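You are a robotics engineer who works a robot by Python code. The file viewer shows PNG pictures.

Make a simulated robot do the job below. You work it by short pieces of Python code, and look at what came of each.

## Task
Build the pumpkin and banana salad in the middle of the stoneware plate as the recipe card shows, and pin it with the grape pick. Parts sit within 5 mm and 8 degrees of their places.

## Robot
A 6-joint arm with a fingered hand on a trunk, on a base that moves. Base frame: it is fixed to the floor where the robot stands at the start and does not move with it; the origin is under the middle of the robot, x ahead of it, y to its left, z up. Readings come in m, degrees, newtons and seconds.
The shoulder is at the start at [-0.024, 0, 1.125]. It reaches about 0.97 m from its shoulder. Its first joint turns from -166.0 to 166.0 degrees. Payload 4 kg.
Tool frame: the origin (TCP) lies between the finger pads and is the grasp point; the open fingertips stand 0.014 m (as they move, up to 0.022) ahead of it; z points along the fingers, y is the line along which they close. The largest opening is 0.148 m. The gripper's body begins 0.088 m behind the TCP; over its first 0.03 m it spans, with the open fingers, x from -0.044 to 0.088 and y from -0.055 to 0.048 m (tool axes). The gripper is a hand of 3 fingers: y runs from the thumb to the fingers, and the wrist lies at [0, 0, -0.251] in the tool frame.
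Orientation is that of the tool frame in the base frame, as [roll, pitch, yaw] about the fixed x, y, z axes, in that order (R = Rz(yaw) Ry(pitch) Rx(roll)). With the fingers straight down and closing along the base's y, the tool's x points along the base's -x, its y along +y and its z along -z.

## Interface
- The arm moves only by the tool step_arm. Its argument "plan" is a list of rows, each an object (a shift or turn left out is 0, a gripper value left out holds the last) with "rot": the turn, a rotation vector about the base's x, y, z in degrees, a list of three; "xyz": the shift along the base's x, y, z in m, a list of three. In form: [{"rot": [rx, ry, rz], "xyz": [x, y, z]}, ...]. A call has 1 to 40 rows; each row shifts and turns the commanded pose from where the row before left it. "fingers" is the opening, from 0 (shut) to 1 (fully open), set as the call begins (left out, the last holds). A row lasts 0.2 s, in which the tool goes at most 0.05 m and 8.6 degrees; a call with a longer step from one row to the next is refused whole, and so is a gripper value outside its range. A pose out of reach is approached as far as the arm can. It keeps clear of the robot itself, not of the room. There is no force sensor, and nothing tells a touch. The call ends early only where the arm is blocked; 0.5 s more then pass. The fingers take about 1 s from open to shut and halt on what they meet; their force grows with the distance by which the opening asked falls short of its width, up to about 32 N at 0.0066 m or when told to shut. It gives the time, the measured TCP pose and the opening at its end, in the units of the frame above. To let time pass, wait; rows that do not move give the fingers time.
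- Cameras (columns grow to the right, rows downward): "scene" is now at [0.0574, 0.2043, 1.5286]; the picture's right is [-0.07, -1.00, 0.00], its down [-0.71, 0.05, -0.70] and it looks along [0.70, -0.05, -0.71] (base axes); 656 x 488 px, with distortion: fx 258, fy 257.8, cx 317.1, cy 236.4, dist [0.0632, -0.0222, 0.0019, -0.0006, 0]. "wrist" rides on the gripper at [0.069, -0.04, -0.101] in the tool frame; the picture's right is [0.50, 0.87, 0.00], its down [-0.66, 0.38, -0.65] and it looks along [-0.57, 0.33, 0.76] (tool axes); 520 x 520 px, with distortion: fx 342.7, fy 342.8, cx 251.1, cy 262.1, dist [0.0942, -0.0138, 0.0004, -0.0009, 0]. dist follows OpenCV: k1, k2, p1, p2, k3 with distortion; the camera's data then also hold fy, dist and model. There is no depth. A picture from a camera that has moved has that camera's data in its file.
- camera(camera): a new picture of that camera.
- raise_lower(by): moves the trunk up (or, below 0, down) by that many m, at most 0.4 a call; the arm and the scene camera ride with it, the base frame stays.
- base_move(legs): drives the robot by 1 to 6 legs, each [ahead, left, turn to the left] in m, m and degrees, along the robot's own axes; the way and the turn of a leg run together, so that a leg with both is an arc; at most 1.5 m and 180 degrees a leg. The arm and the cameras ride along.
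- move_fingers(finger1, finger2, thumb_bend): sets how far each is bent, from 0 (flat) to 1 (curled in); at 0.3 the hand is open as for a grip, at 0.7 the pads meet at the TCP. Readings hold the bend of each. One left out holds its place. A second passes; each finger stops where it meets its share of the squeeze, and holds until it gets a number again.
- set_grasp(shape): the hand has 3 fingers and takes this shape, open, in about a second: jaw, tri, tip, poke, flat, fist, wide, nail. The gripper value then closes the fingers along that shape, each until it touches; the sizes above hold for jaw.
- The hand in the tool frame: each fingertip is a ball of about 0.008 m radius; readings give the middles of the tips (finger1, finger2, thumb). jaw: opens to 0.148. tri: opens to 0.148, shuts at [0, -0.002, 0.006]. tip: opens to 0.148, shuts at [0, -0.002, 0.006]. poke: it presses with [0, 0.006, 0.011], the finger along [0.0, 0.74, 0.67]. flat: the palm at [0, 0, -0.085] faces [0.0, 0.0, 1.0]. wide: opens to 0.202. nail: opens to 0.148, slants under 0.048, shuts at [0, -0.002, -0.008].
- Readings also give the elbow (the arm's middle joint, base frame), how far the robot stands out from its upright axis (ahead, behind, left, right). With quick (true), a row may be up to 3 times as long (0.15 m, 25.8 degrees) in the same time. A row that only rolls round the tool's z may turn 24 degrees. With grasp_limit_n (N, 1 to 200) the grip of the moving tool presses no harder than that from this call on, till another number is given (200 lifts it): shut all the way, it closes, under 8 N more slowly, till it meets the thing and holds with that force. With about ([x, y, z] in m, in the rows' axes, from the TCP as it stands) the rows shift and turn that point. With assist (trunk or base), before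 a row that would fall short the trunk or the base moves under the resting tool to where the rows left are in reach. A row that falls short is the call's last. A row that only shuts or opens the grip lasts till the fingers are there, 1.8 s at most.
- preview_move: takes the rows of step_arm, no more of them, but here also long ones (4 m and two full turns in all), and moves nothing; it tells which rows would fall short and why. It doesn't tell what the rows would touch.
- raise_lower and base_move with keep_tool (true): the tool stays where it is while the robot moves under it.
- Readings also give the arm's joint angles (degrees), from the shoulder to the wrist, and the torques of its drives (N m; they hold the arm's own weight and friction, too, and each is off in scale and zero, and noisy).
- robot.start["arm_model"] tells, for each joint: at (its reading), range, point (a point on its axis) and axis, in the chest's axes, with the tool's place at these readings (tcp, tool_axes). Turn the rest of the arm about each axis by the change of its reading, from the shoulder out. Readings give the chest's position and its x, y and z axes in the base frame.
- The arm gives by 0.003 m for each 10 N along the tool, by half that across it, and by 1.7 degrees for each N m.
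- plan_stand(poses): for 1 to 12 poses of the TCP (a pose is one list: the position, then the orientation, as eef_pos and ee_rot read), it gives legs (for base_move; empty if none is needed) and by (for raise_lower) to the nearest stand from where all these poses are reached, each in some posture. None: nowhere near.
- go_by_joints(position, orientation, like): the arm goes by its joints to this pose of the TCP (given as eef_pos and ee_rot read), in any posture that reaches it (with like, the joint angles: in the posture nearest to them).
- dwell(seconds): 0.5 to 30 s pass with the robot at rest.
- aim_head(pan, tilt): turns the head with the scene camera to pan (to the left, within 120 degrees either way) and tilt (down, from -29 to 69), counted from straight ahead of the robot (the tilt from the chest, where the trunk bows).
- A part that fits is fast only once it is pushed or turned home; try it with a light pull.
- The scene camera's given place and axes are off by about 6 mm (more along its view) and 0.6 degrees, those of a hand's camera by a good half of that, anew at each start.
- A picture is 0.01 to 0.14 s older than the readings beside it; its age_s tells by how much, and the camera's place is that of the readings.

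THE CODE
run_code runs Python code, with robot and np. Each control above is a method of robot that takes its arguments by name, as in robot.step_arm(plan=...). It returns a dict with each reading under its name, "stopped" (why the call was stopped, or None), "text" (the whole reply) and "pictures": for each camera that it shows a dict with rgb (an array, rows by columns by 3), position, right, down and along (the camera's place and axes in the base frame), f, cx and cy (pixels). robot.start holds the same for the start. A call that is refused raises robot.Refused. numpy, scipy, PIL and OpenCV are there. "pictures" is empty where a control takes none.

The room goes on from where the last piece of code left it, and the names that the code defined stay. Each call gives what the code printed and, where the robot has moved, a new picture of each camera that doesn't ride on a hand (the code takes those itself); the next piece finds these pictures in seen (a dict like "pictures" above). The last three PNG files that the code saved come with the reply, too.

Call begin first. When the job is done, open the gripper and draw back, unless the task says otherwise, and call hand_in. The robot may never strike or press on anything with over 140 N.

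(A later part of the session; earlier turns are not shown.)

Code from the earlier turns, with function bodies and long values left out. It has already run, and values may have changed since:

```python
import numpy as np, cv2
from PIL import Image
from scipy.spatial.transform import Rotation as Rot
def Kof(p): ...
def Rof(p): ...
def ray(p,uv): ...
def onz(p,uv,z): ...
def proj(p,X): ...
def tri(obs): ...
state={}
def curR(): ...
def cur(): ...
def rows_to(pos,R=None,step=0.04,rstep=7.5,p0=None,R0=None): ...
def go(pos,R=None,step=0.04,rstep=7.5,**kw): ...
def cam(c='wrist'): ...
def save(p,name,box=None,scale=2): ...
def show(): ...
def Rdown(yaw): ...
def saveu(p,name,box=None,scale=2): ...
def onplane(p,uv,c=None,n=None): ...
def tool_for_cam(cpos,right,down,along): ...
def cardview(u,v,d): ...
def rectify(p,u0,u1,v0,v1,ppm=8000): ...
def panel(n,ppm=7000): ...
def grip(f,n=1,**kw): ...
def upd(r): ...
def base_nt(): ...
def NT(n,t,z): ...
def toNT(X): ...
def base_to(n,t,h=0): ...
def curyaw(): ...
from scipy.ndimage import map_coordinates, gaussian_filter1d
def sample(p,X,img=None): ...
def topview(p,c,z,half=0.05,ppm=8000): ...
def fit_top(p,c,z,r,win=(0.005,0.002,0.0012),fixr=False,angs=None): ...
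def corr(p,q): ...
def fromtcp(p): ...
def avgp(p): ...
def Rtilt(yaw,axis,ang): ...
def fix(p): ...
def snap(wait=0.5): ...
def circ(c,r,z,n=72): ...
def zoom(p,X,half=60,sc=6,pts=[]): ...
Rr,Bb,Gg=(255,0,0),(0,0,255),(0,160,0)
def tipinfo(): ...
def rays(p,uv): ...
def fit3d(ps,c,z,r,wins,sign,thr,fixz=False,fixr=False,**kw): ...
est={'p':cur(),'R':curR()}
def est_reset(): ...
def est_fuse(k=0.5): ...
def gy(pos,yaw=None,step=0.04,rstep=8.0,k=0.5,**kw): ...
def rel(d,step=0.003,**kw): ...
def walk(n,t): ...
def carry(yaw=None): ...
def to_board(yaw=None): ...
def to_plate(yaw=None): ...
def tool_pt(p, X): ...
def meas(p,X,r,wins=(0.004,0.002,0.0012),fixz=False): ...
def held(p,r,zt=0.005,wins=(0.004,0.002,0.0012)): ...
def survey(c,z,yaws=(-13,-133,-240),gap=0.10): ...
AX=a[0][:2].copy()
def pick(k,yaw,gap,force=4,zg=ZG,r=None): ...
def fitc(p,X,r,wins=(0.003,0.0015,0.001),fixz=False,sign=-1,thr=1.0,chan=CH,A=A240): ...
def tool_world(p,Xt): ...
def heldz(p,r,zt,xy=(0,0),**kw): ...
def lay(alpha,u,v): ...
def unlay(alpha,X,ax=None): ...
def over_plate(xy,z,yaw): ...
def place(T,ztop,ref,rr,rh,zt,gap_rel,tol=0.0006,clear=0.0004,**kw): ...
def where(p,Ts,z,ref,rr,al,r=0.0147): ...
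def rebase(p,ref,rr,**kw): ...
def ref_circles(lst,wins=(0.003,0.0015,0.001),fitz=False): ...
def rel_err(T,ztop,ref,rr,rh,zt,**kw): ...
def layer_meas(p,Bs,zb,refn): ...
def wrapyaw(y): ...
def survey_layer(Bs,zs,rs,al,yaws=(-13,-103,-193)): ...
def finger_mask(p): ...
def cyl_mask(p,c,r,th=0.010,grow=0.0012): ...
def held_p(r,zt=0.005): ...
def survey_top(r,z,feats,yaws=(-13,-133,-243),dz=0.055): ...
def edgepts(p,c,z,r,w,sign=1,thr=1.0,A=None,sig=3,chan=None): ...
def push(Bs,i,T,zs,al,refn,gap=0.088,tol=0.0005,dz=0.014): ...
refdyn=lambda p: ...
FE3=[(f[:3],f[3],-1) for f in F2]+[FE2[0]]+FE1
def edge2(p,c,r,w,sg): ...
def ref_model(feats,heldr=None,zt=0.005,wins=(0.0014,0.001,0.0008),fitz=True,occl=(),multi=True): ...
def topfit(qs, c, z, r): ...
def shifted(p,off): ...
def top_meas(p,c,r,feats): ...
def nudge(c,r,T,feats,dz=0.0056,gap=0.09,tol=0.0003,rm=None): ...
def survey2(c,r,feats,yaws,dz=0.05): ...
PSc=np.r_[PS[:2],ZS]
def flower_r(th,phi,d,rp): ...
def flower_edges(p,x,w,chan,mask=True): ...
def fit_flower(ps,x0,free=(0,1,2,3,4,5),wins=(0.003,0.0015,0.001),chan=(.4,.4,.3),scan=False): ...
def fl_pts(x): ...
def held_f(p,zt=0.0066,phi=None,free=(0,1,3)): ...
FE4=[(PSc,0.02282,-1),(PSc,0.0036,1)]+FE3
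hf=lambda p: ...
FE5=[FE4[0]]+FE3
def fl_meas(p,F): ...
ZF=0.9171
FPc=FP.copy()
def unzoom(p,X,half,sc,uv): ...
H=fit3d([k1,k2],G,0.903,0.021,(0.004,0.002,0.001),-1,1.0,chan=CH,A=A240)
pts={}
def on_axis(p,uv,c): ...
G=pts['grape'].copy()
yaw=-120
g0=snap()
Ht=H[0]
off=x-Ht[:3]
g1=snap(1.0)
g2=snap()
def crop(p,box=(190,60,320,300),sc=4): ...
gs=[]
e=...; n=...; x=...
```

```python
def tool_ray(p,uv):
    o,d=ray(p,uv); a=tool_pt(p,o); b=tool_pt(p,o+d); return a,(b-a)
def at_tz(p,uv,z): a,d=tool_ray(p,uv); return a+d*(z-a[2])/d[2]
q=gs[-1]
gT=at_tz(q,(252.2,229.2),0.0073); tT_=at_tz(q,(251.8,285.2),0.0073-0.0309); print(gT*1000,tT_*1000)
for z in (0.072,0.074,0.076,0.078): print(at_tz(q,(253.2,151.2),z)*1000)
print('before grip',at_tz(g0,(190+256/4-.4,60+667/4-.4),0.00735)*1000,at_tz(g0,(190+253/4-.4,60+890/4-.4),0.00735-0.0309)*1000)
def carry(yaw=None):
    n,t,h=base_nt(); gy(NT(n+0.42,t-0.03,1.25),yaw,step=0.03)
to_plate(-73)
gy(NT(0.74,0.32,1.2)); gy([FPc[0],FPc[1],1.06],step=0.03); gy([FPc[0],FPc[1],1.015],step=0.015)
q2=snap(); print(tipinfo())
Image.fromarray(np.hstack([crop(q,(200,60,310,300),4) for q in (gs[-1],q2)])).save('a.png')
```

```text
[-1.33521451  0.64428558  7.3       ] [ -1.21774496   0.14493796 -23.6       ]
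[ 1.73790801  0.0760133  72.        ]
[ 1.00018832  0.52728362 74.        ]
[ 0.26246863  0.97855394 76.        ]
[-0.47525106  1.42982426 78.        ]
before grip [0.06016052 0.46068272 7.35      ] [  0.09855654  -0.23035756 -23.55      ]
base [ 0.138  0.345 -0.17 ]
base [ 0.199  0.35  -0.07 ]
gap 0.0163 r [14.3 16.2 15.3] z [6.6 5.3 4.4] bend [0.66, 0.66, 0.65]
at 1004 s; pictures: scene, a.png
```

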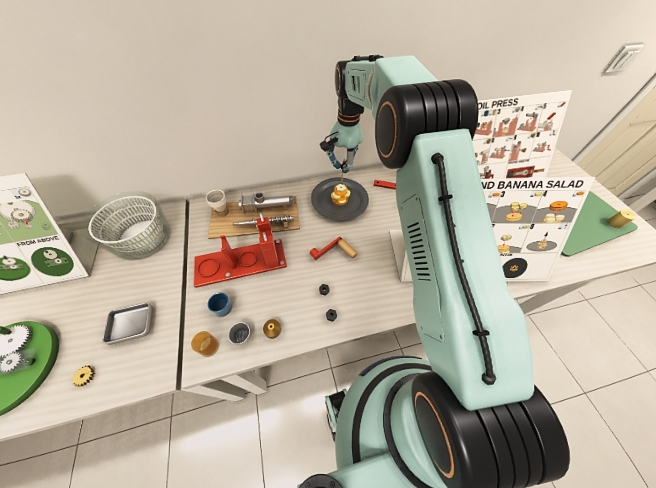

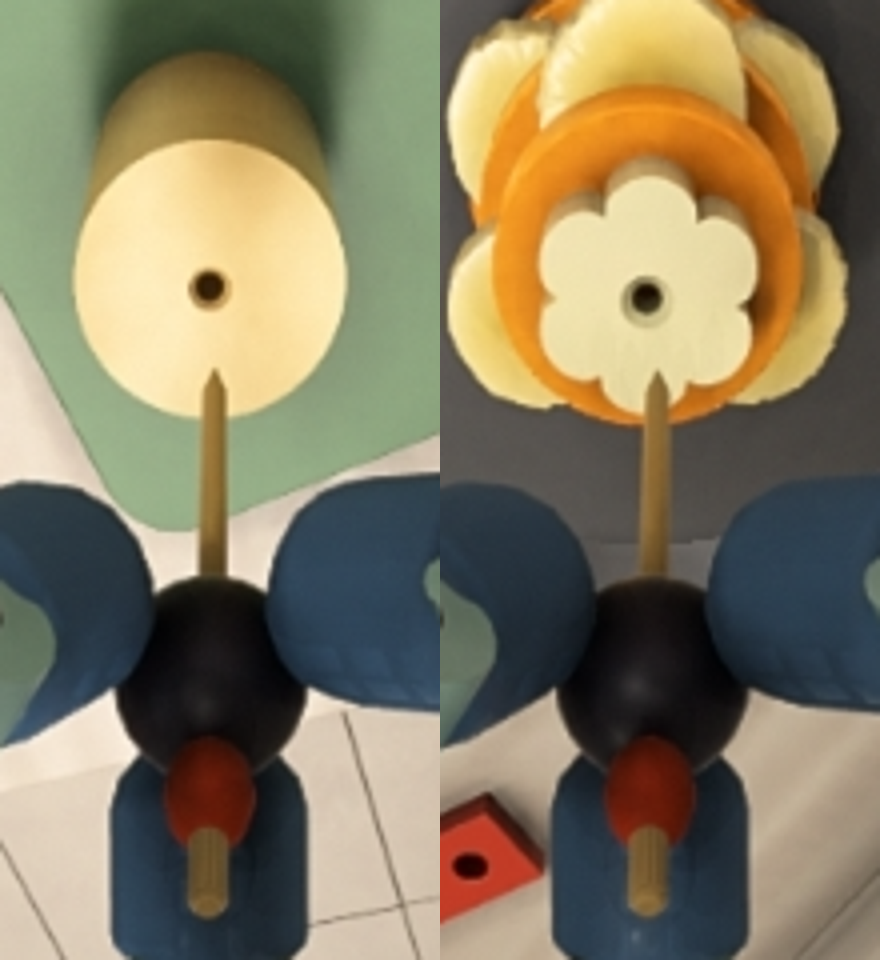

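```python
def gR(pos,R,step=0.01,k=0.5):
    rows=rows_to(pos,R,step,7.5,p0=est['p'],R0=est['R']); r=upd(robot.step_arm(plan=rows))
    if r.get('stopped'): est_reset(); raise RuntimeError(r['stopped'])
    est['p']=np.array(pos,float); est['R']=R; est_fuse(k)
def stick_u(p,v0,v1):
    # centre column of the tan stick between picture rows v0..v1 (line fit)
    im=p['rgb'].astype(np.float32); out=[]
    for v in range(v0,v1):
        row=im[v,243:265]; bg=(row[:3].mean(0)+row[-3:].mean(0))/2
        if np.abs(row[:3].mean(0)-row[-3:].mean(0)).sum()>40: continue
        d=np.abs(row-bg).sum(1); w=np.clip(d/np.percentile(d,80),0,1); w[w<0.25]=0
        out.append((v,243+(w*np.arange(22)).sum()/w.sum()))
    return np.array(out)
print(stick_u(q2,170,200)[::4].round(1).tolist(),stick_u(q2,270,284)[::3].round(1).tolist())
TIP=at_tz(q2,(253.85,151.1),0.078); GR=at_tz(q2,(252.4,229.2),0.0073); print(TIP*1000,GR*1000)
lat=np.array([0.5,0.866,0]); dirp=np.array([0,0,1.])+lat*((TIP-GR)@lat)/0.0707; dirp/=np.linalg.norm(dirp); print(np.degrees(np.arccos(dirp[2])))
R0=Rdown(-73); w=R0.apply(dirp); Rp=Rot.from_rotvec(np.cross(w,[0,0,-1]))*R0; print(Rp.apply(dirp))
HOLE=np.r_[FPc[:2],ZF]
def pick_state(p):
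    off,e,n=ref_model(FE5,occl=[(HOLE,0.017,-1)])(p); q=shifted(p,off)
    F,e2,n=fit_flower([q],np.r_[HOLE,FPc[3:]],free=(0,1,3),wins=(0.002,0.001))
    tip=tool_world(q,TIP); gr=tool_world(q,GR)
    print(f' tip-axis {((tip-HOLE)*1000).round(1)} grape-axis {((gr-HOLE)*1000).round(1)} flower {((F[:2]-HOLE[:2])*1000).round(2)} {np.degrees(F[3]):.1f} off {(off*1000).round(1)} e {e:.2f} {e2:.2f} tq {state["joint torques"][1]} {state["joint torques"][3]}')
    return tip,gr,F
gR(HOLE+[0,0,0.012]-Rp.apply(TIP),Rp,step=0.005); gR(HOLE+[0,0,0.008]-Rp.apply(TIP),Rp,step=0.005)
ims=[]
for h in (0.004,0.003,None):
    p=snap(); tip,gr,F=pick_state(p); ims.append(crop(p,(200,90,310,300),4))
    if h: rel(HOLE+[0,0,h]-tip,step=0.002)
print((curR()*Rp.inv()).as_rotvec(degrees=True))
Image.fromarray(np.hstack(ims)).save('a.png')
```

```text
[[170.0, 253.5], [174.0, 253.4], [178.0, 253.3], [182.0, 253.1], [186.0, 253.0], [190.0, 252.8], [194.0, 252.8], [199.0, 253.2]] []
[-0.25489034  1.70527779 78.        ] [-1.29694742  0.7115041   7.3       ]
1.1195209035804135
[ 8.47903832e-07  9.09288694e-07 -1.00000000e+00]
 tip-axis [ 1.  -0.8  6.8] grape-axis [ 1.5 -1.  77.5] flower [ 0.03 -0.1 ] 14.6 off [-0.4  0.6  0. ] e 0.11 0.09 tq -24.27 -7.36
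 tip-axis [-0.1  0.1  4.7] grape-axis [ 0.4 -0.1 75.5] flower [-0.   -0.09] 14.6 off [0.4 1.  0.8] e 0.10 0.10 tq -23.83 -7.22
 tip-axis [-0.   0.2  3.1] grape-axis [ 0.4  0.  73.8] flower [-0.01  0.  ] 14.5 off [-0.1 -0.3  1. ] e 0.10 0.09 tq -24.27 -6.88
[-0.07658896  0.11307981 -0.10605623]
at 1008 s; pictures: scene, a.png
```

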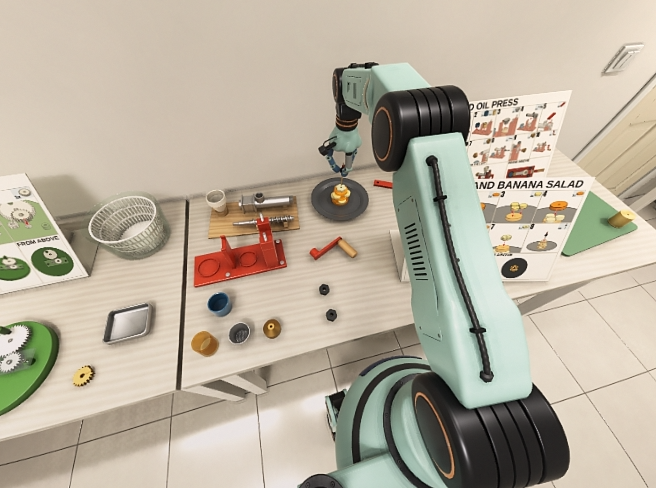

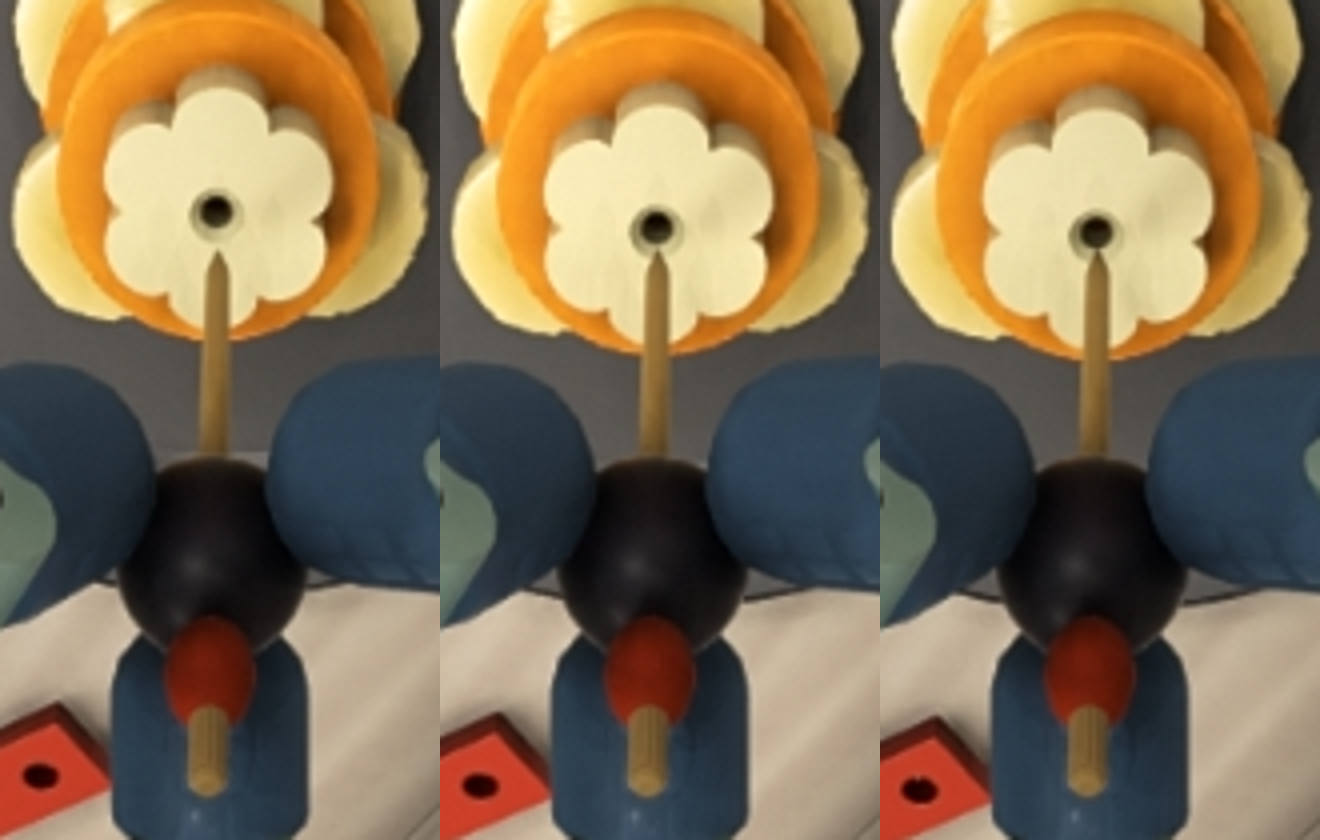

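```python
TPL=p['rgb'][256:296,240:264].copy()
def slip(p):
    a=cv2.resize(p['rgb'][244:312,228:276],None,fx=4,fy=4,interpolation=cv2.INTER_CUBIC); t=cv2.resize(TPL,None,fx=4,fy=4,interpolation=cv2.INTER_CUBIC)
    m=cv2.matchTemplate(a,t,cv2.TM_CCOEFF_NORMED); _,v,_,l=cv2.minMaxLoc(m); return np.array(l)/4-12,round(v,2)
ims=[]
def insert(steps):
    global tip,gr,F,p
    for dz in steps:
        s=np.clip((HOLE[2]-tip[2])/(gr[2]-tip[2]),0,1); at=tip+(gr-tip)*s*0.5
        d=np.clip((HOLE-at)[:2]*0.6,-0.0006,0.0006); d[np.abs(d)<0.00015]=0
        rel([d[0],d[1],-dz],step=0.001); p=snap(); tip,gr,F=pick_state(p); sl,v=slip(p); print('    slip px',sl,v,state['finger_gap'])
        ims.append(crop(p,(200,100,310,300),3))
        if np.abs(sl).max()>2 or np.linalg.norm(F[:2]-HOLE[:2])>0.0012: print('HALT'); break
insert([0.003,0.003,0.004,0.004,0.004,0.005])
Image.fromarray(np.hstack([ims[i] for i in sorted(set([min(1,len(ims)-1),min(2,len(ims)-1),min(3,len(ims)-1),len(ims)-1]))])).save('a.png')
```

```text
tip-axis [0.1 0.1 0. ] grape-axis [ 0.5 -0.1 70.8] flower [ 0.01 -0.12] 14.4 off [ 0.   1.  -0.3] e 0.11 0.10 tq -24.05 -6.94
    slip px [-0.25 -0.25] 0.99 0.0163
 tip-axis [ 0.3  0.3 -2.8] grape-axis [ 0.7  0.2 67.9] flower [-0.02  0.03] 14.5 off [ 0.1 -0.1  1. ] e 0.10 0.09 tq -24.35 -7.01
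    slip px [-0.25  0.  ] 1.0 0.0163
 tip-axis [ 0.4  0.3 -6.6] grape-axis [ 0.8  0.  64.1] flower [-0.   -0.09] 14.6 off [-0.   0.3  0.9] e 0.10 0.10 tq -24.1 -7.13
    slip px [-0.75 -0.25] 1.0 0.0163
 tip-axis [  0.3   0.3 -10.8] grape-axis [ 0.8  0.1 59.9] flower [ 0.02 -0.09] 14.6 off [-0.3  0.8  0.3] e 0.10 0.10 tq -24.05 -6.84
    slip px [-0.5  0. ] 0.99 0.0163
 tip-axis [  0.2   0.2 -15.1] grape-axis [ 0.6  0.1 55.6] flower [0.72 0.51] 14.3 off [-0.   1.5  0.5] e 0.11 0.10 tq -24.27 -7.18
    slip px [-1.5  -1.75] 0.98 0.0151
 tip-axis [  0.3   0.2 -19.8] grape-axis [ 0.6  0.  50.9] flower [0.82 0.5 ] 14.2 off [-0.5  1.4  0.1] e 0.12 0.10 tq -24.24 -7.24
    slip px [-0.75 -0.75] 0.99 0.0158
at 1018 s; pictures: scene, a.png
```

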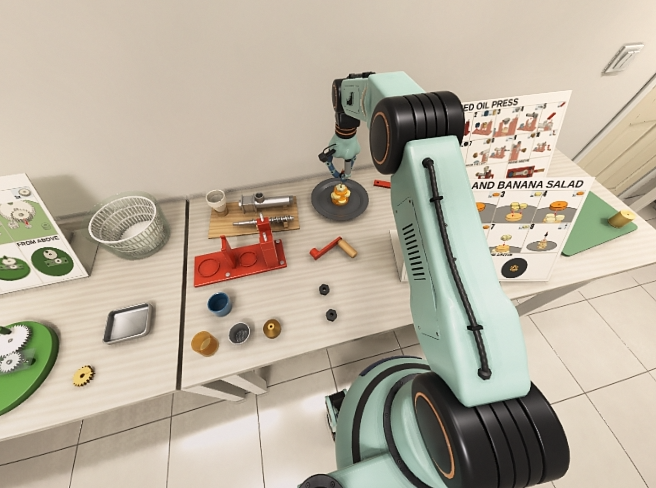

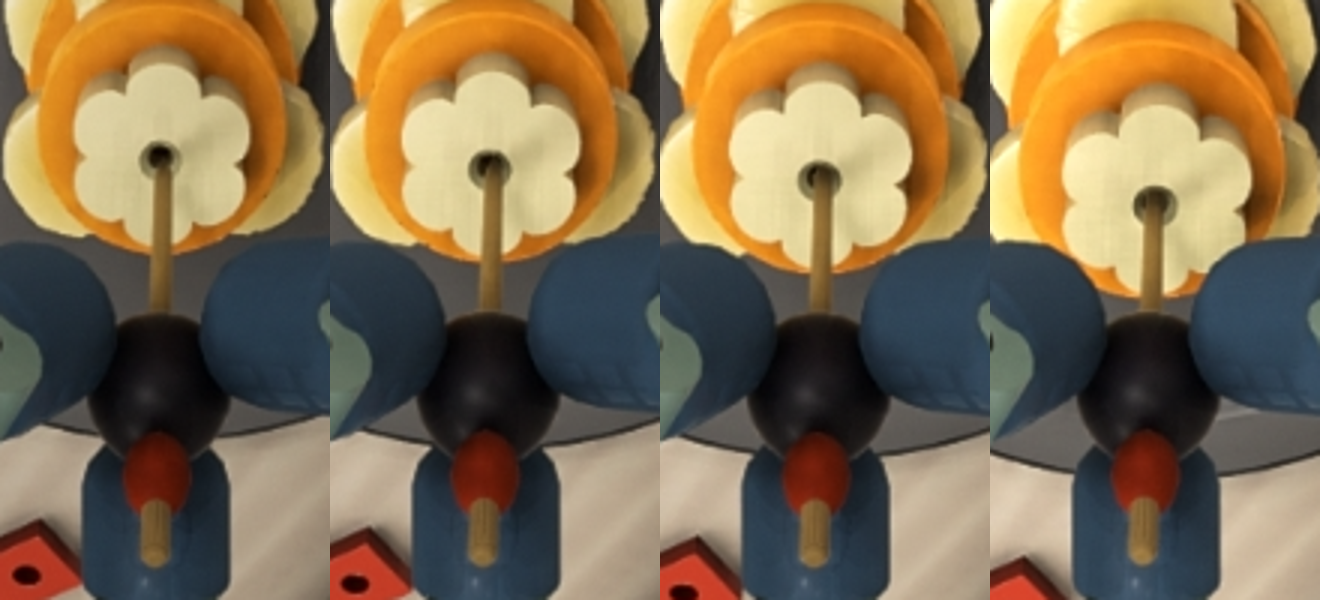

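```python
def stick_line(p):
    off,e,n=ref_model(FE3,occl=[(HOLE,0.017,-1),(PSc,0.023,-1)])(p); q=shifted(p,off)
    o,e2,n2=ref_model([FE4[0]],occl=[(HOLE,0.017,-1)],fitz=False,multi=False,wins=(0.002,0.001,0.0008))(q)
    hv=proj(q,HOLE)[0][1]; im=p['rgb'].astype(np.float32)
    def cen(v0,v1,ch,sign):
        row=(im[v0:v1,240:267]@np.array(ch,np.float32)).mean(0); f=np.interp(np.arange(0,26,0.1),np.arange(27),row); g=gaussian_filter1d(f,6,order=1)*sign
        return 240+(g[:140].argmax()+120+g[120:].argmin())/20
    res={}
    if hv+12<203: res['low']=(cen(int(hv+8),int(min(hv+14,203)),[0,0.5,1],-1),(int(hv+8)+int(min(hv+14,203))-1)/2)
    sl,_=slip(p); res['top']=(251.8+sl[0],285.2+sl[1]); return q,o,res
q,o,res=stick_line(p); print('small round',o*1000,res)
Rl=np.array([np.cos(np.radians(47)),np.sin(np.radians(47)),0])
def latof(q,uv):
    X=on_axis(q,uv,HOLE); return round((X-HOLE)@Rl*1000,2),round((X[2]-HOLE[2])*1000,1)
for k,uv in res.items(): print(k,latof(q,uv))
print(tipinfo())
Image.fromarray(zoom(q,HOLE+[0,0,0.03],100,5,[([HOLE+[0,0,z] for z in np.arange(0,0.085,0.005)],Rr)])).save('a.png')
```

```text
small round [0.05239664 0.29178899 0.        ] {'low': (np.float64(253.95), 178.5), 'top': (np.float64(251.05), np.float64(284.45))}
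low (np.float64(0.75), np.float64(10.6))
top (np.float64(0.52), np.float64(81.5))
gap 0.0158 r [14.3 16.2 15.1] z [6.6 5.3 6. ] bend [0.66, 0.66, 0.66]
at 1018 s; pictures: a.png
```

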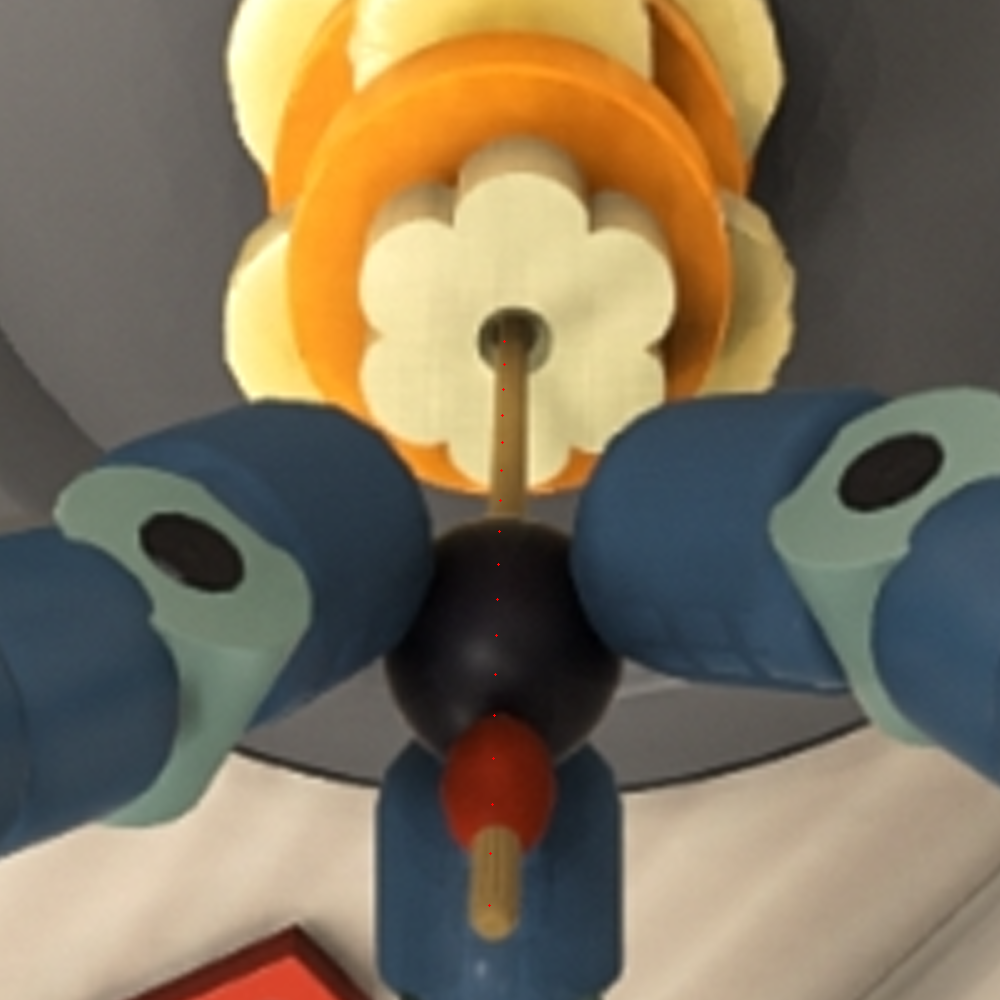

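```python
Ri=np.array([np.cos(np.radians(137)),np.sin(np.radians(137)),0])
def insert(steps,maxslip=3):
    global tip,gr,F,p,q,res
    for dz in steps:
        lo=latof(q,res['low'])[0]/1000 if 'low' in res else latof(q,res['top'])[0]/1000
        inp=((tip+gr)/2-HOLE)@Ri
        d=-Rl*np.clip(lo*0.8,-0.0007,0.0007)-Ri*np.clip(inp*0.6,-0.0005,0.0005)
        rel([d[0],d[1],-dz],step=0.001); p=snap(); tip,gr,F=pick_state(p); sl,v=slip(p); q,o,res=stick_line(p)
        print('    slip px',sl,v,state['finger_gap'],'small round',(o[:2]*1000).round(2),{k:tuple(map(float,latof(q,uv))) for k,uv in res.items()})
        ims.append(crop(p,(190,100,320,300),3))
        if np.abs(sl).max()>maxslip or np.linalg.norm(F[:2]-HOLE[:2])>0.0018 or np.linalg.norm(o)>0.001: print('HALT'); break
ims=[]
insert([0.003,0.004,0.004,0.004,0.004,0.005])
Image.fromarray(np.hstack(ims[-4:])).save('a.png')
```

```text
tip-axis [ -0.4   0.1 -23. ] grape-axis [-0.  -0.1 47.7] flower [0.79 0.49] 14.1 off [-0.4  0.9  0.1] e 0.11 0.10 tq -24.28 -6.82
    slip px [-1.25 -1.  ] 0.99 0.0158 small round [0.08 0.19] {'low': (0.47, 9.6), 'top': (-0.28, 77.8)}
 tip-axis [ -0.4  -0.6 -26.8] grape-axis [ 0.  -0.7 44. ] flower [0.79 0.56] 14.2 off [-0.3  0.2  0.6] e 0.18 0.10 tq -24.46 -6.91
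    slip px [-1.25 -0.5 ] 0.99 0.0158 small round [0.08 0.38] {'low': (0.48, 9.5), 'top': (-0.52, 74.7)}
 tip-axis [ -0.4  -0.6 -30.9] grape-axis [ 0.1 -0.7 39.8] flower [0.76 0.6 ] 14.1 off [-0.2  0.8  0. ] e 0.18 0.11 tq -24.28 -7.0
    slip px [-1.   -0.25] 0.99 0.0158 small round [-1.22  1.64] {'low': (0.39, 9.1), 'top': (-0.43, 70.7)}
HALT
at 1023 s; pictures: scene, a.png
```

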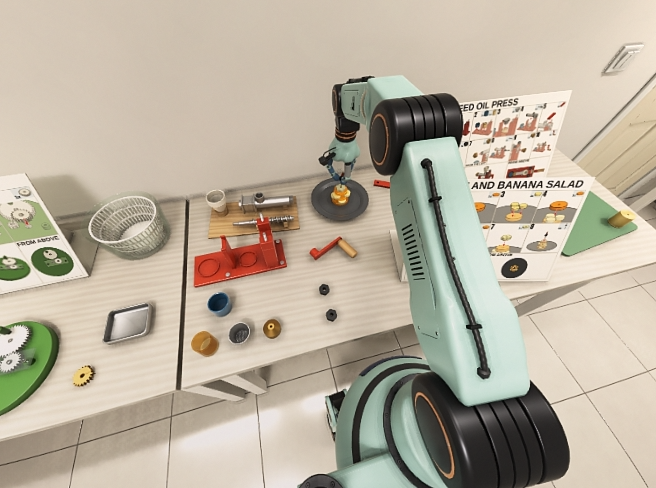

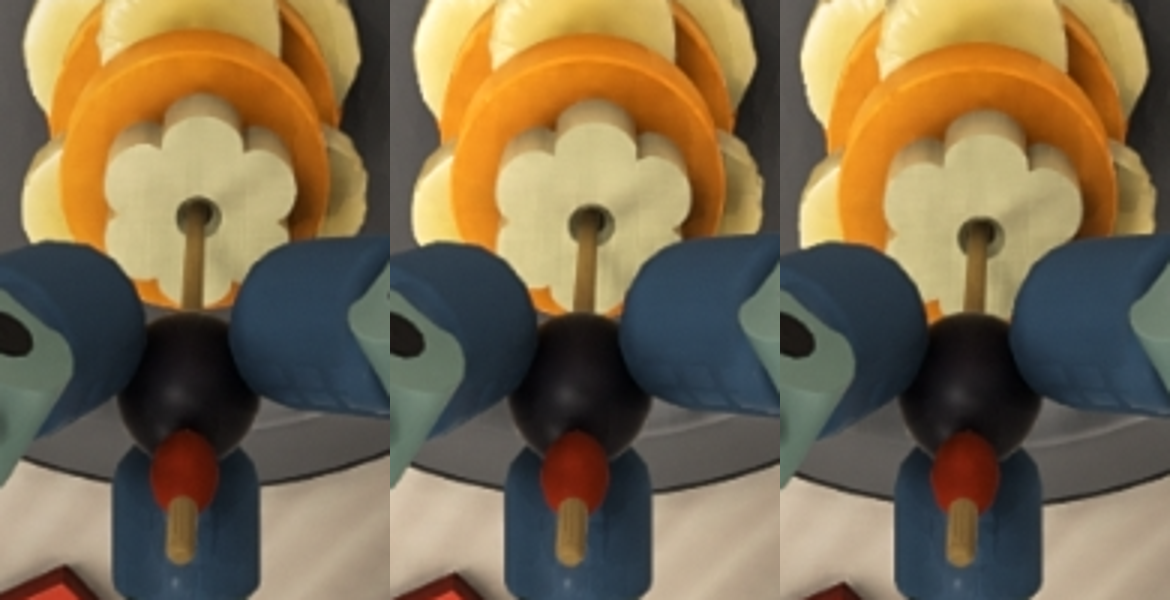

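```python
def stick_line(p):
    off,e,n=ref_model(FE3,occl=[(HOLE,0.017,-1),(PSc,0.023,-1)])(p); q=shifted(p,off)
    o,e2,n2=ref_model([FE4[0]],occl=[(HOLE,0.017,-1)],fitz=False,multi=False,wins=(0.001,0.0008))(q)
    sl,_=slip(p); return q,o,{'top':(251.8+sl[0],285.2+sl[1])}
q,o,res=stick_line(p); print(o*1000)
assert np.linalg.norm(o)<0.0008
def insert(steps,maxslip=3):
    global tip,gr,F,p,q,res
    for dz in steps:
        d=np.clip((HOLE+Rl*0.0001-gr)[:2]*0.7,-0.0005,0.0005)
        rel([d[0],d[1],-dz],step=0.001); p=snap(); tip,gr,F=pick_state(p); sl,v=slip(p); q,o,res=stick_line(p)
        print('    slip px',sl,v,state['finger_gap'],'small round',(o[:2]*1000).round(2),{k:tuple(map(float,latof(q,uv))) for k,uv in res.items()})
        ims.append(crop(p,(190,100,320,300),3))
        if np.abs(sl).max()>maxslip or np.linalg.norm(F[:2]-HOLE[:2])>0.0018 or np.linalg.norm(o)>0.0012: print('HALT'); break
ims=[]
insert([0.003,0.003,0.004,0.005,0.004,0.003])
Image.fromarray(np.hstack(ims[-4:])).save('a.png')
```

```text
[0.0700812  0.36791558 0.        ]
 tip-axis [ -0.3  -0.5 -33.9] grape-axis [ 0.1 -0.7 36.8] flower [0.81 0.62] 14.7 off [0.2 0.9 1. ] e 0.12 0.09 tq -24.39 -6.93
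    slip px [-1.   -0.25] 0.99 0.0158 small round [0.06 0.32] {'top': (-0.4, 67.7)}
 tip-axis [ -0.3   0.4 -37.1] grape-axis [ 0.2  0.2 33.7] flower [0.89 0.79] 14.7 off [0.9 0.9 0.8] e 0.19 0.14 tq -24.43 -6.95
    slip px [-0.5 -0.5] 0.99 0.0158 small round [0.17 0.57] {'top': (0.41, 64.0)}
 tip-axis [ -1.    0.2 -41.5] grape-axis [-0.6  0.1 29.2] flower [-1.07  1.92] 16.4 off [0.  1.2 1.3] e 0.21 0.37 tq -24.24 -6.85
    slip px [-0.5  -0.75] 0.99 0.0158 small round [0.14 0.78] {'top': (-0.15, 58.6)}
HALT
at 1028 s; pictures: scene, a.png
```

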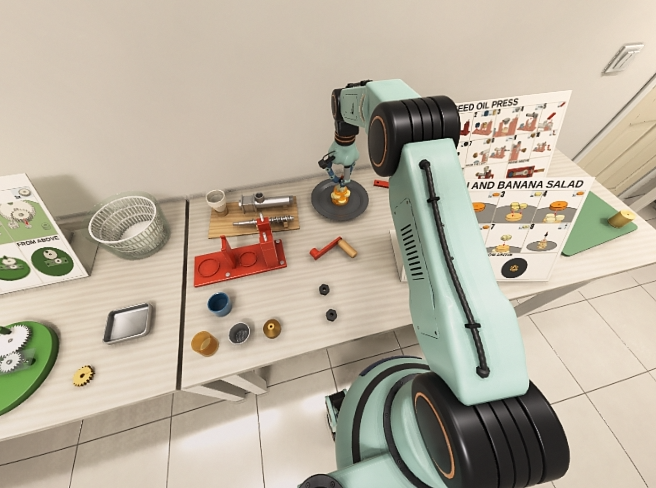

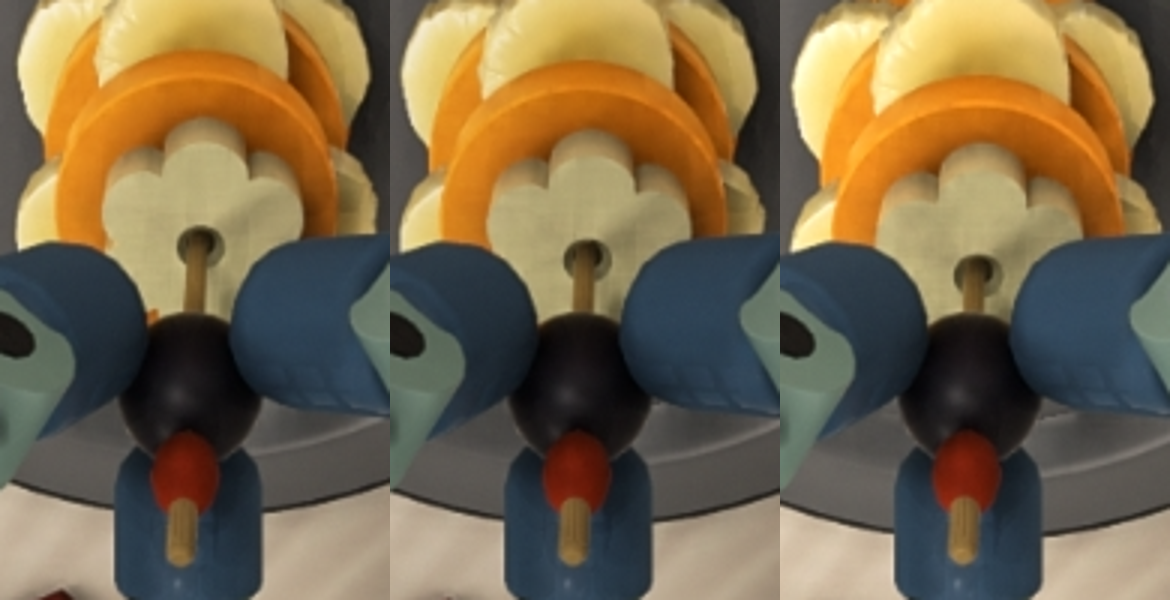

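```python
def insert(steps,maxslip=3):
    global tip,gr,F,p,q,res
    for dz in steps:
        d=np.clip((HOLE+Rl*0.0002-gr)[:2]*0.5,-0.0004,0.0004)
        rel([d[0],d[1],-dz],step=0.001); p=snap(); sl,v=slip(p)
        off,e,n=ref_model(FE3,occl=[(HOLE,0.017,-1),(PSc,0.023,-1)])(p); q=shifted(p,off); tip=tool_world(q,TIP); gr=tool_world(q,GR)
        print('grape-axis',((gr-HOLE)*1000).round(1),'off',(off*1000).round(1),round(e,2),'slip px',sl,v,state['finger_gap'],'tq',state['joint torques'][1],state['joint torques'][3])
        ims.append(crop(p,(190,110,320,310),3))
        if np.abs(sl).max()>maxslip: print('HALT'); break
ims=[]
insert([0.004,0.004,0.003,0.002,0.002,0.0015])
Image.fromarray(np.hstack(ims[-4:])).save('a.png')
```

```text
grape-axis [-0.1  0.5 25.4] off [0.2 0.4 0.4] 0.12 slip px [2.25 1.25] 0.98 0.017 tq -24.52 -6.8
grape-axis [ 0.1  0.4 21.3] off [0.1 0.4 0.2] 0.11 slip px [ 1.75 -0.75] 0.99 0.0181 tq -24.39 -6.78
grape-axis [ 0.1  0.6 18.5] off [ 0.  -0.   0.7] 0.13 slip px [ 1.75 -0.5 ] 0.99 0.0181 tq -24.32 -6.77
grape-axis [ 0.2  0.5 15.7] off [ 0.  -0.   0.5] 0.12 slip px [2.   1.75] 0.99 0.0177 tq -24.48 -6.89
grape-axis [ 0.4 -0.4 14.2] off [ 0.1  0.2 -0. ] 0.12 slip px [-0.75  0.5 ] 0.99 0.0173 tq -24.29 -6.89
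grape-axis [ 0.3 -0.4 12.2] off [-0.7  0.1  0.5] 0.12 slip px [-0.5   0.25] 0.99 0.0174 tq -24.46 -6.98
at 1038 s; pictures: scene, a.png
```

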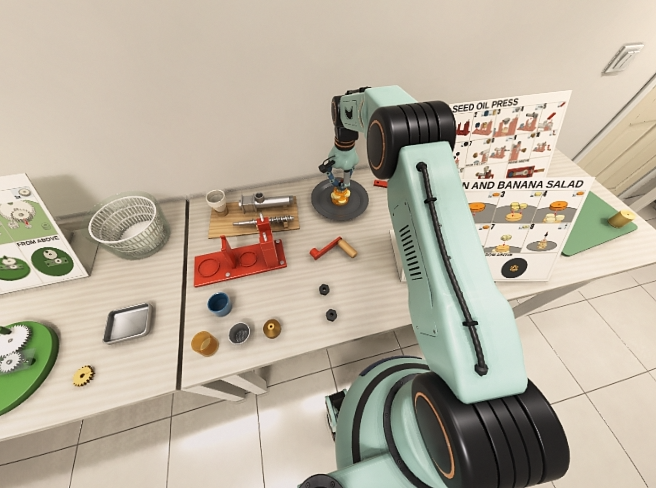

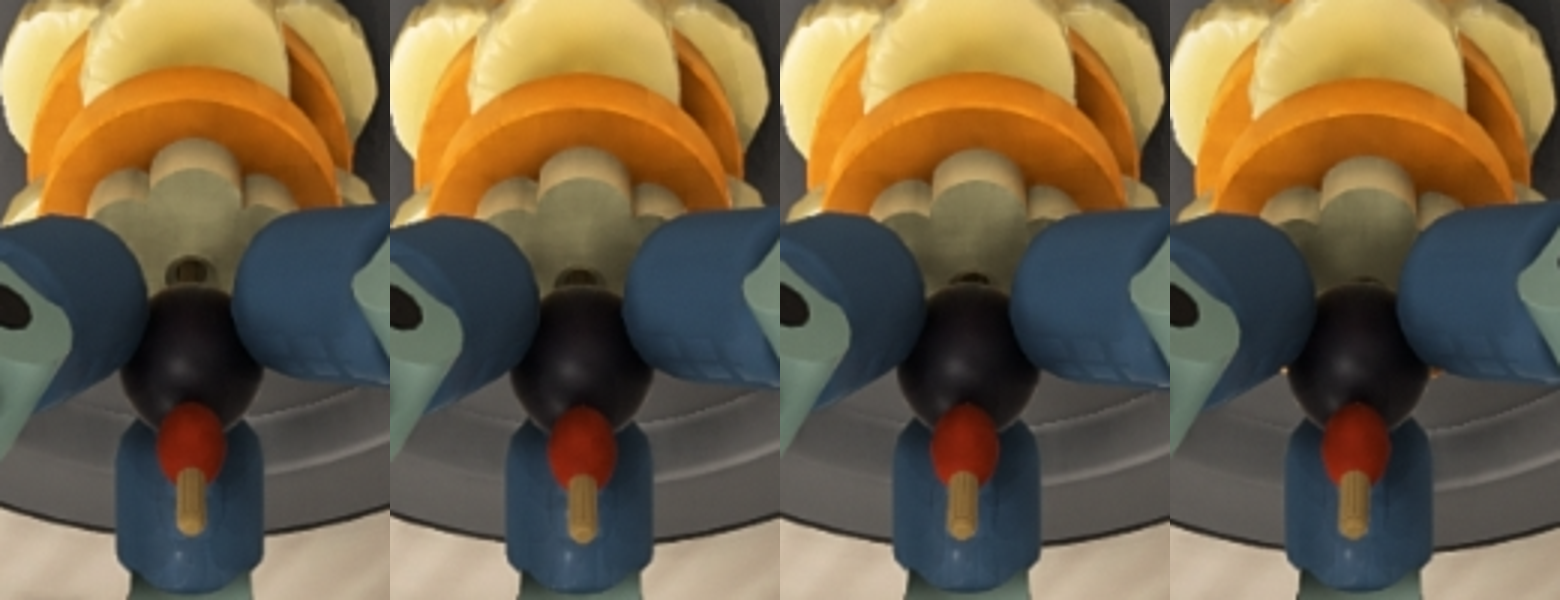

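```python
ims=[]
for i in range(5):
    insert([0.0008],maxslip=4)
    if state['joint torques'][1]>-22.8 or (gr-HOLE)[2]<0.009: break
Image.fromarray(np.hstack(ims[-4:])).save('a.png')
```

```text
grape-axis [-0.7 -0.5 12.2] off [-0.1  0.5  0.2] 0.12 slip px [-1.  0.] 0.99 0.0174 tq -24.24 -6.78
grape-axis [-0.8  0.  10.6] off [0.6 0.5 1.1] 0.13 slip px [-1.    0.25] 0.99 0.0177 tq -24.1 -7.03
grape-axis [0.3 0.  9.7] off [ 0.4  0.6 -0.1] 0.11 slip px [-0.5   0.75] 0.99 0.0177 tq -24.49 -6.56
grape-axis [0.3 0.  9.7] off [ 0.4  0.6 -0.1] 0.11 slip px [-0.5   0.75] 0.99 0.0177 tq -24.38 -6.85
grape-axis [0.2 0.  8.4] off [-0.   0.8  0.3] 0.1 slip px [-0.5   0.75] 0.99 0.0178 tq -23.85 -6.5
at 1042 s; pictures: scene, a.png
```

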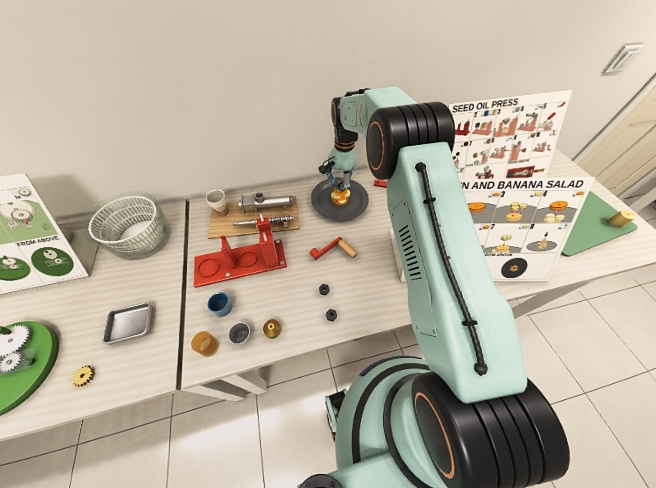

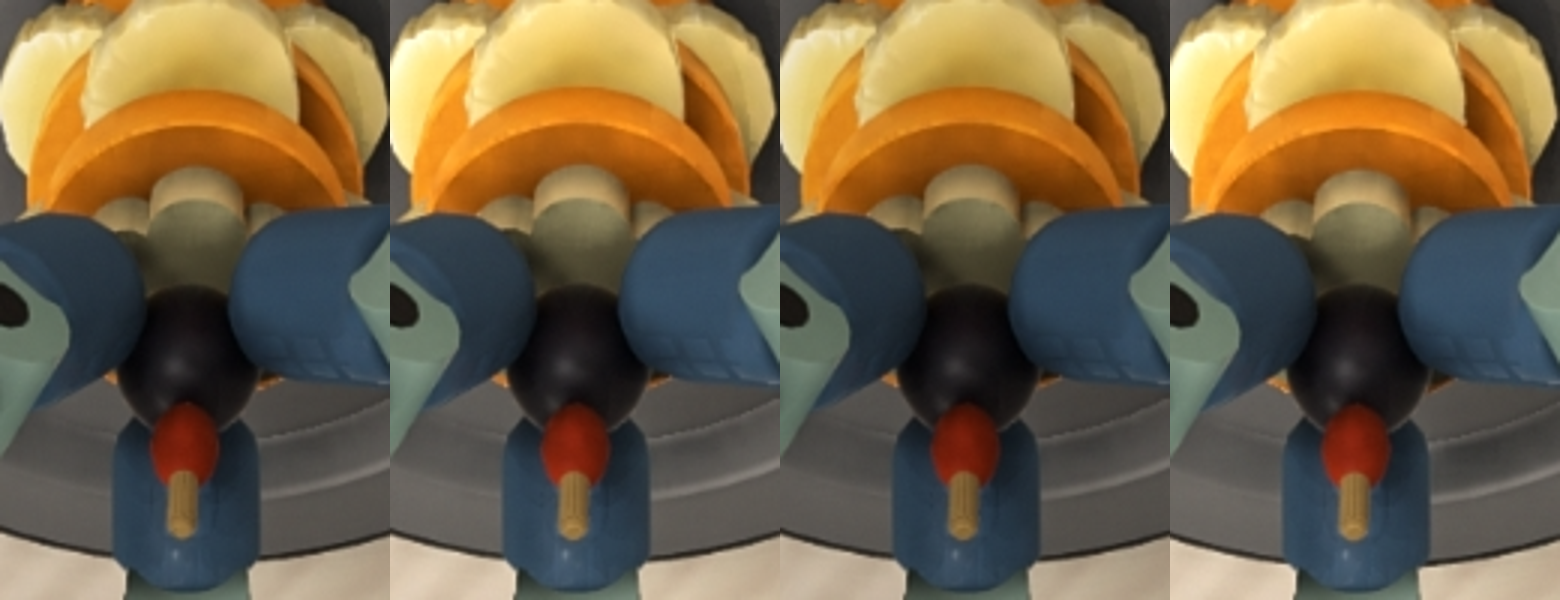

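```python
ims=[]
insert([0.0008],maxslip=4)
rel([0,0,0.0012],step=0.0006); p=snap(); print(slip(p),state['joint torques']); ims.append(crop(p,(190,110,320,310),3))
grip(0.030/0.148); p=snap(); print('released',slip(p),tipinfo()); ims.append(crop(p,(190,110,320,310),3))
rel([0,0,0.005],step=0.0025); grip(0.06/0.148); rel([0,0,0.05],step=0.008); p=snap(); ims.append(crop(p,(190,60,320,260),3))
Image.fromarray(np.hstack(ims[-4:])).save('a.png')
```

```text
grape-axis [0.2 0.7 8.4] off [-0.6  1.  -0.1] 0.12 slip px [-0.5  1. ] 0.99 0.0165 tq -22.8 -6.19
(array([-0.5 ,  0.25]), 0.99) [-0.91, -23.85, -0.49, -6.51, 0.16, -0.02, 0.03]
released (array([-0.5,  0. ]), 0.98) gap 0.0305 r [21.9 23.8 23. ] z [5.  6.  6.1] bend [0.62, 0.62, 0.62]
at 1050 s; pictures: scene, a.png
```

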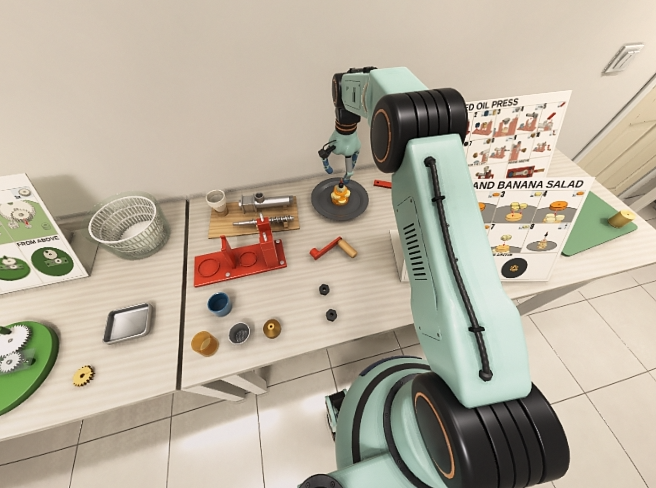

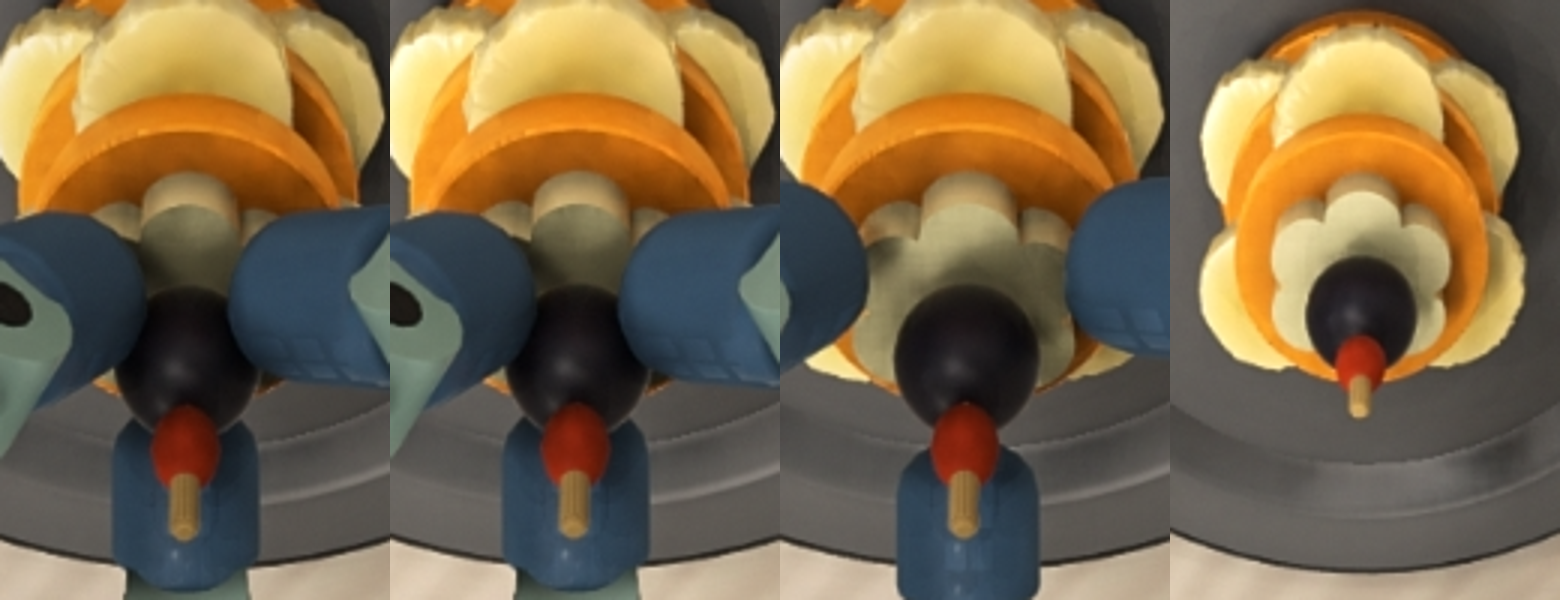

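```python
est_reset(); state['yaw']=-73
GRP=(HOLE+[0,0,0.012],0.0095,-1)
ps=survey(AX,0.995,(-73,-193,-133,-13,47),gap=0.12); qs=[]
for p in ps:
    off,e,n=ref_model(FE3,occl=[(HOLE,0.017,-1),(PSc,0.023,-1)])(p); qs.append(shifted(p,off)); print((off*1000).round(1),round(e,2))
_fe=flower_edges
def flower_edges(p,x,w,chan,mask=True):
    uv=_fe(p,x,w,chan,mask); m=cyl_mask(p,HOLE+[0,0,0.02],0.010,th=0.018)|cyl_mask(p,HOLE+[0,0,0.042],0.004,th=0.03)
    return uv[m[uv[:,1].round().astype(int),uv[:,0].round().astype(int)]==0]
Ff,e,n=fit_flower(qs,FPc,wins=(0.0015,0.001,0.001)); print('flower',((Ff[:2]-AX)*1000).round(1),np.degrees(Ff[3]).round(1),Ff[2].round(4),e)
allf=[FE4[0]]+FE3
for c,r,sg in allf:
    oc=[(HOLE,0.017,-1),GRP]+[f for f in allf if f[1]<0.05]; res_=[]
    for q in qs:
        try:
            o,e,n=ref_model([(c,r,sg)],occl=oc,fitz=False,multi=False)(q)
            if n[0]>28: res_.append(o[:2])
        except Exception as ex: pass
    if res_: print(round(c[2],4),round(r,4),'layer frame',unlay(17,np.array(c[:2])+np.median(res_,0)).round(1),'shift',(np.median(res_,0)*1000).round(1),len(res_))
def blob(q,X,fn,rad_=14):
    uv=proj(q,X)[0]; im=q['rgb'].astype(int); m=fn(im); yy,xx=np.mgrid[:520,:520]; m&=np.hypot(xx-uv[0],yy-uv[1])<rad_; return np.array([xx[m].mean(),yy[m].mean()])
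red=lambda im:(im[...,0]>2.6*im[...,1])&(im[...,0]>60)&(im[...,1]<70)
Xb,e=tri([(q,blob(q,HOLE+[0,0,0.027],red)) for q in qs]); print('berry',((Xb-HOLE)*1000).round(1),e)
Image.fromarray(np.hstack([topview(q,AX,ZF,0.05,5000) for q in (qs[0],qs[1],qs[4])])).save('b.png')
```

```text
[-0.  -0.2  0.6] 0.11
[0.  0.3 0.1] 0.1
[-0.4  0.1  0.9] 0.11
[-0.6  0.2  0.3] 0.11
[-0.4  0.3  0.5] 0.12
flower [-0.5  0.8] 14.3 0.9168 0.10023856663009777
0.9074 0.0228 layer frame [-0.1  0.8] shift [-0.4  0.7] 5
0.8967 0.0145 layer frame [ -9.3 -17.3] shift [ 0.1 -0. ] 5
0.8966 0.0146 layer frame [-9.8 17.2] shift [0.3 0.2] 5
0.8964 0.0147 layer frame [19.5  0.5] shift [-0.2  0.2] 5
0.8864 0.0264 layer frame [0.1 0.7] shift [-0.1  0.5] 2
0.8672 0.1041 layer frame [-0.3  1.1] shift [ 0. -0.] 5
0.8756 0.0146 layer frame [-19.5   0.5] shift [-0.4  0.6] 3
0.8756 0.0147 layer frame [ 8.7 16.4] shift [ 0.2 -0.1] 3
0.8757 0.0146 layer frame [  9.6 -16.6] shift [0.1 0. ] 2
berry [-0.4  1.1 24.9] [array([ 0.3, -0. ]), array([-0.1, -0. ]), array([-0.1,  0. ]), array([-0.3, -0.1]), array([0.1, 0.1])]
at 1065 s; pictures: scene, b.png
```

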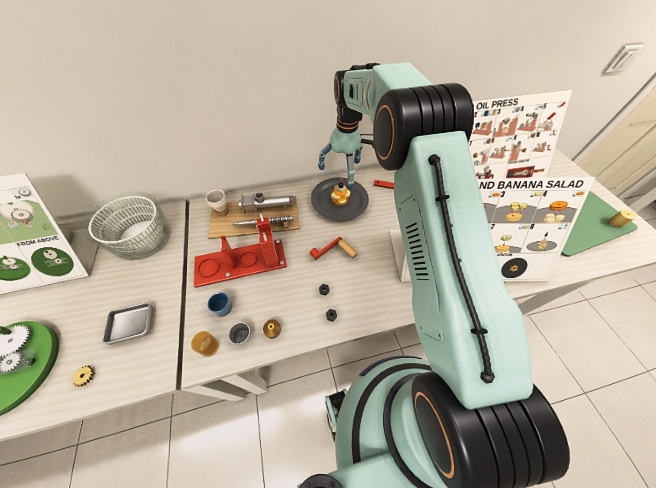

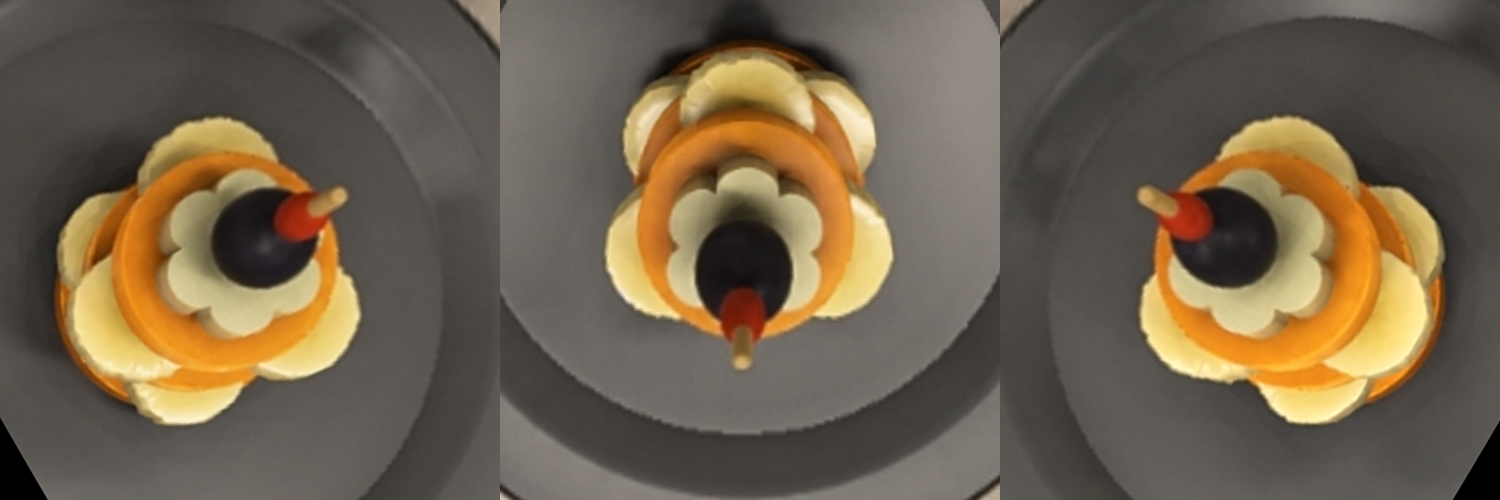

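```python
grip(1.0)
gy(NT(0.715,0.30,1.0),7); gy(NT(0.715,0.30,0.95),7,step=0.015); v1=snap()
gy(NT(0.715,0.30,0.95),-33); v2=snap()
gy(NT(0.715,0.30,1.02),-33,step=0.02)
vs=[]
for p in (v1,v2):
    off,e,n=ref_model(FE3,occl=[(HOLE,0.017,-1),(PSc,0.023,-1)])(p); print(off*1000,e,n); vs.append(shifted(p,off))
Cc=np.r_[Ff[:2],ZF]
Image.fromarray(np.hstack([zoom(q,Cc-[0,0,0.008],75,5,[([Cc+[0,0,z] for z in np.arange(0,0.051,0.005)],(0,255,0)),(fl_pts(Ff)[::4],Rr)]) for q in vs])).save('a.png')
```

```text
[-1.37619021 -0.44133235 -0.28762045] 0.18150741428707273 [59, 57, 34, 83, 166, 50]
[-0.95297644  0.431407    1.2062496 ] 0.1789068798699937 [44, 55, 24, 71, 166, 42]
at 1072 s; pictures: scene, a.png
```

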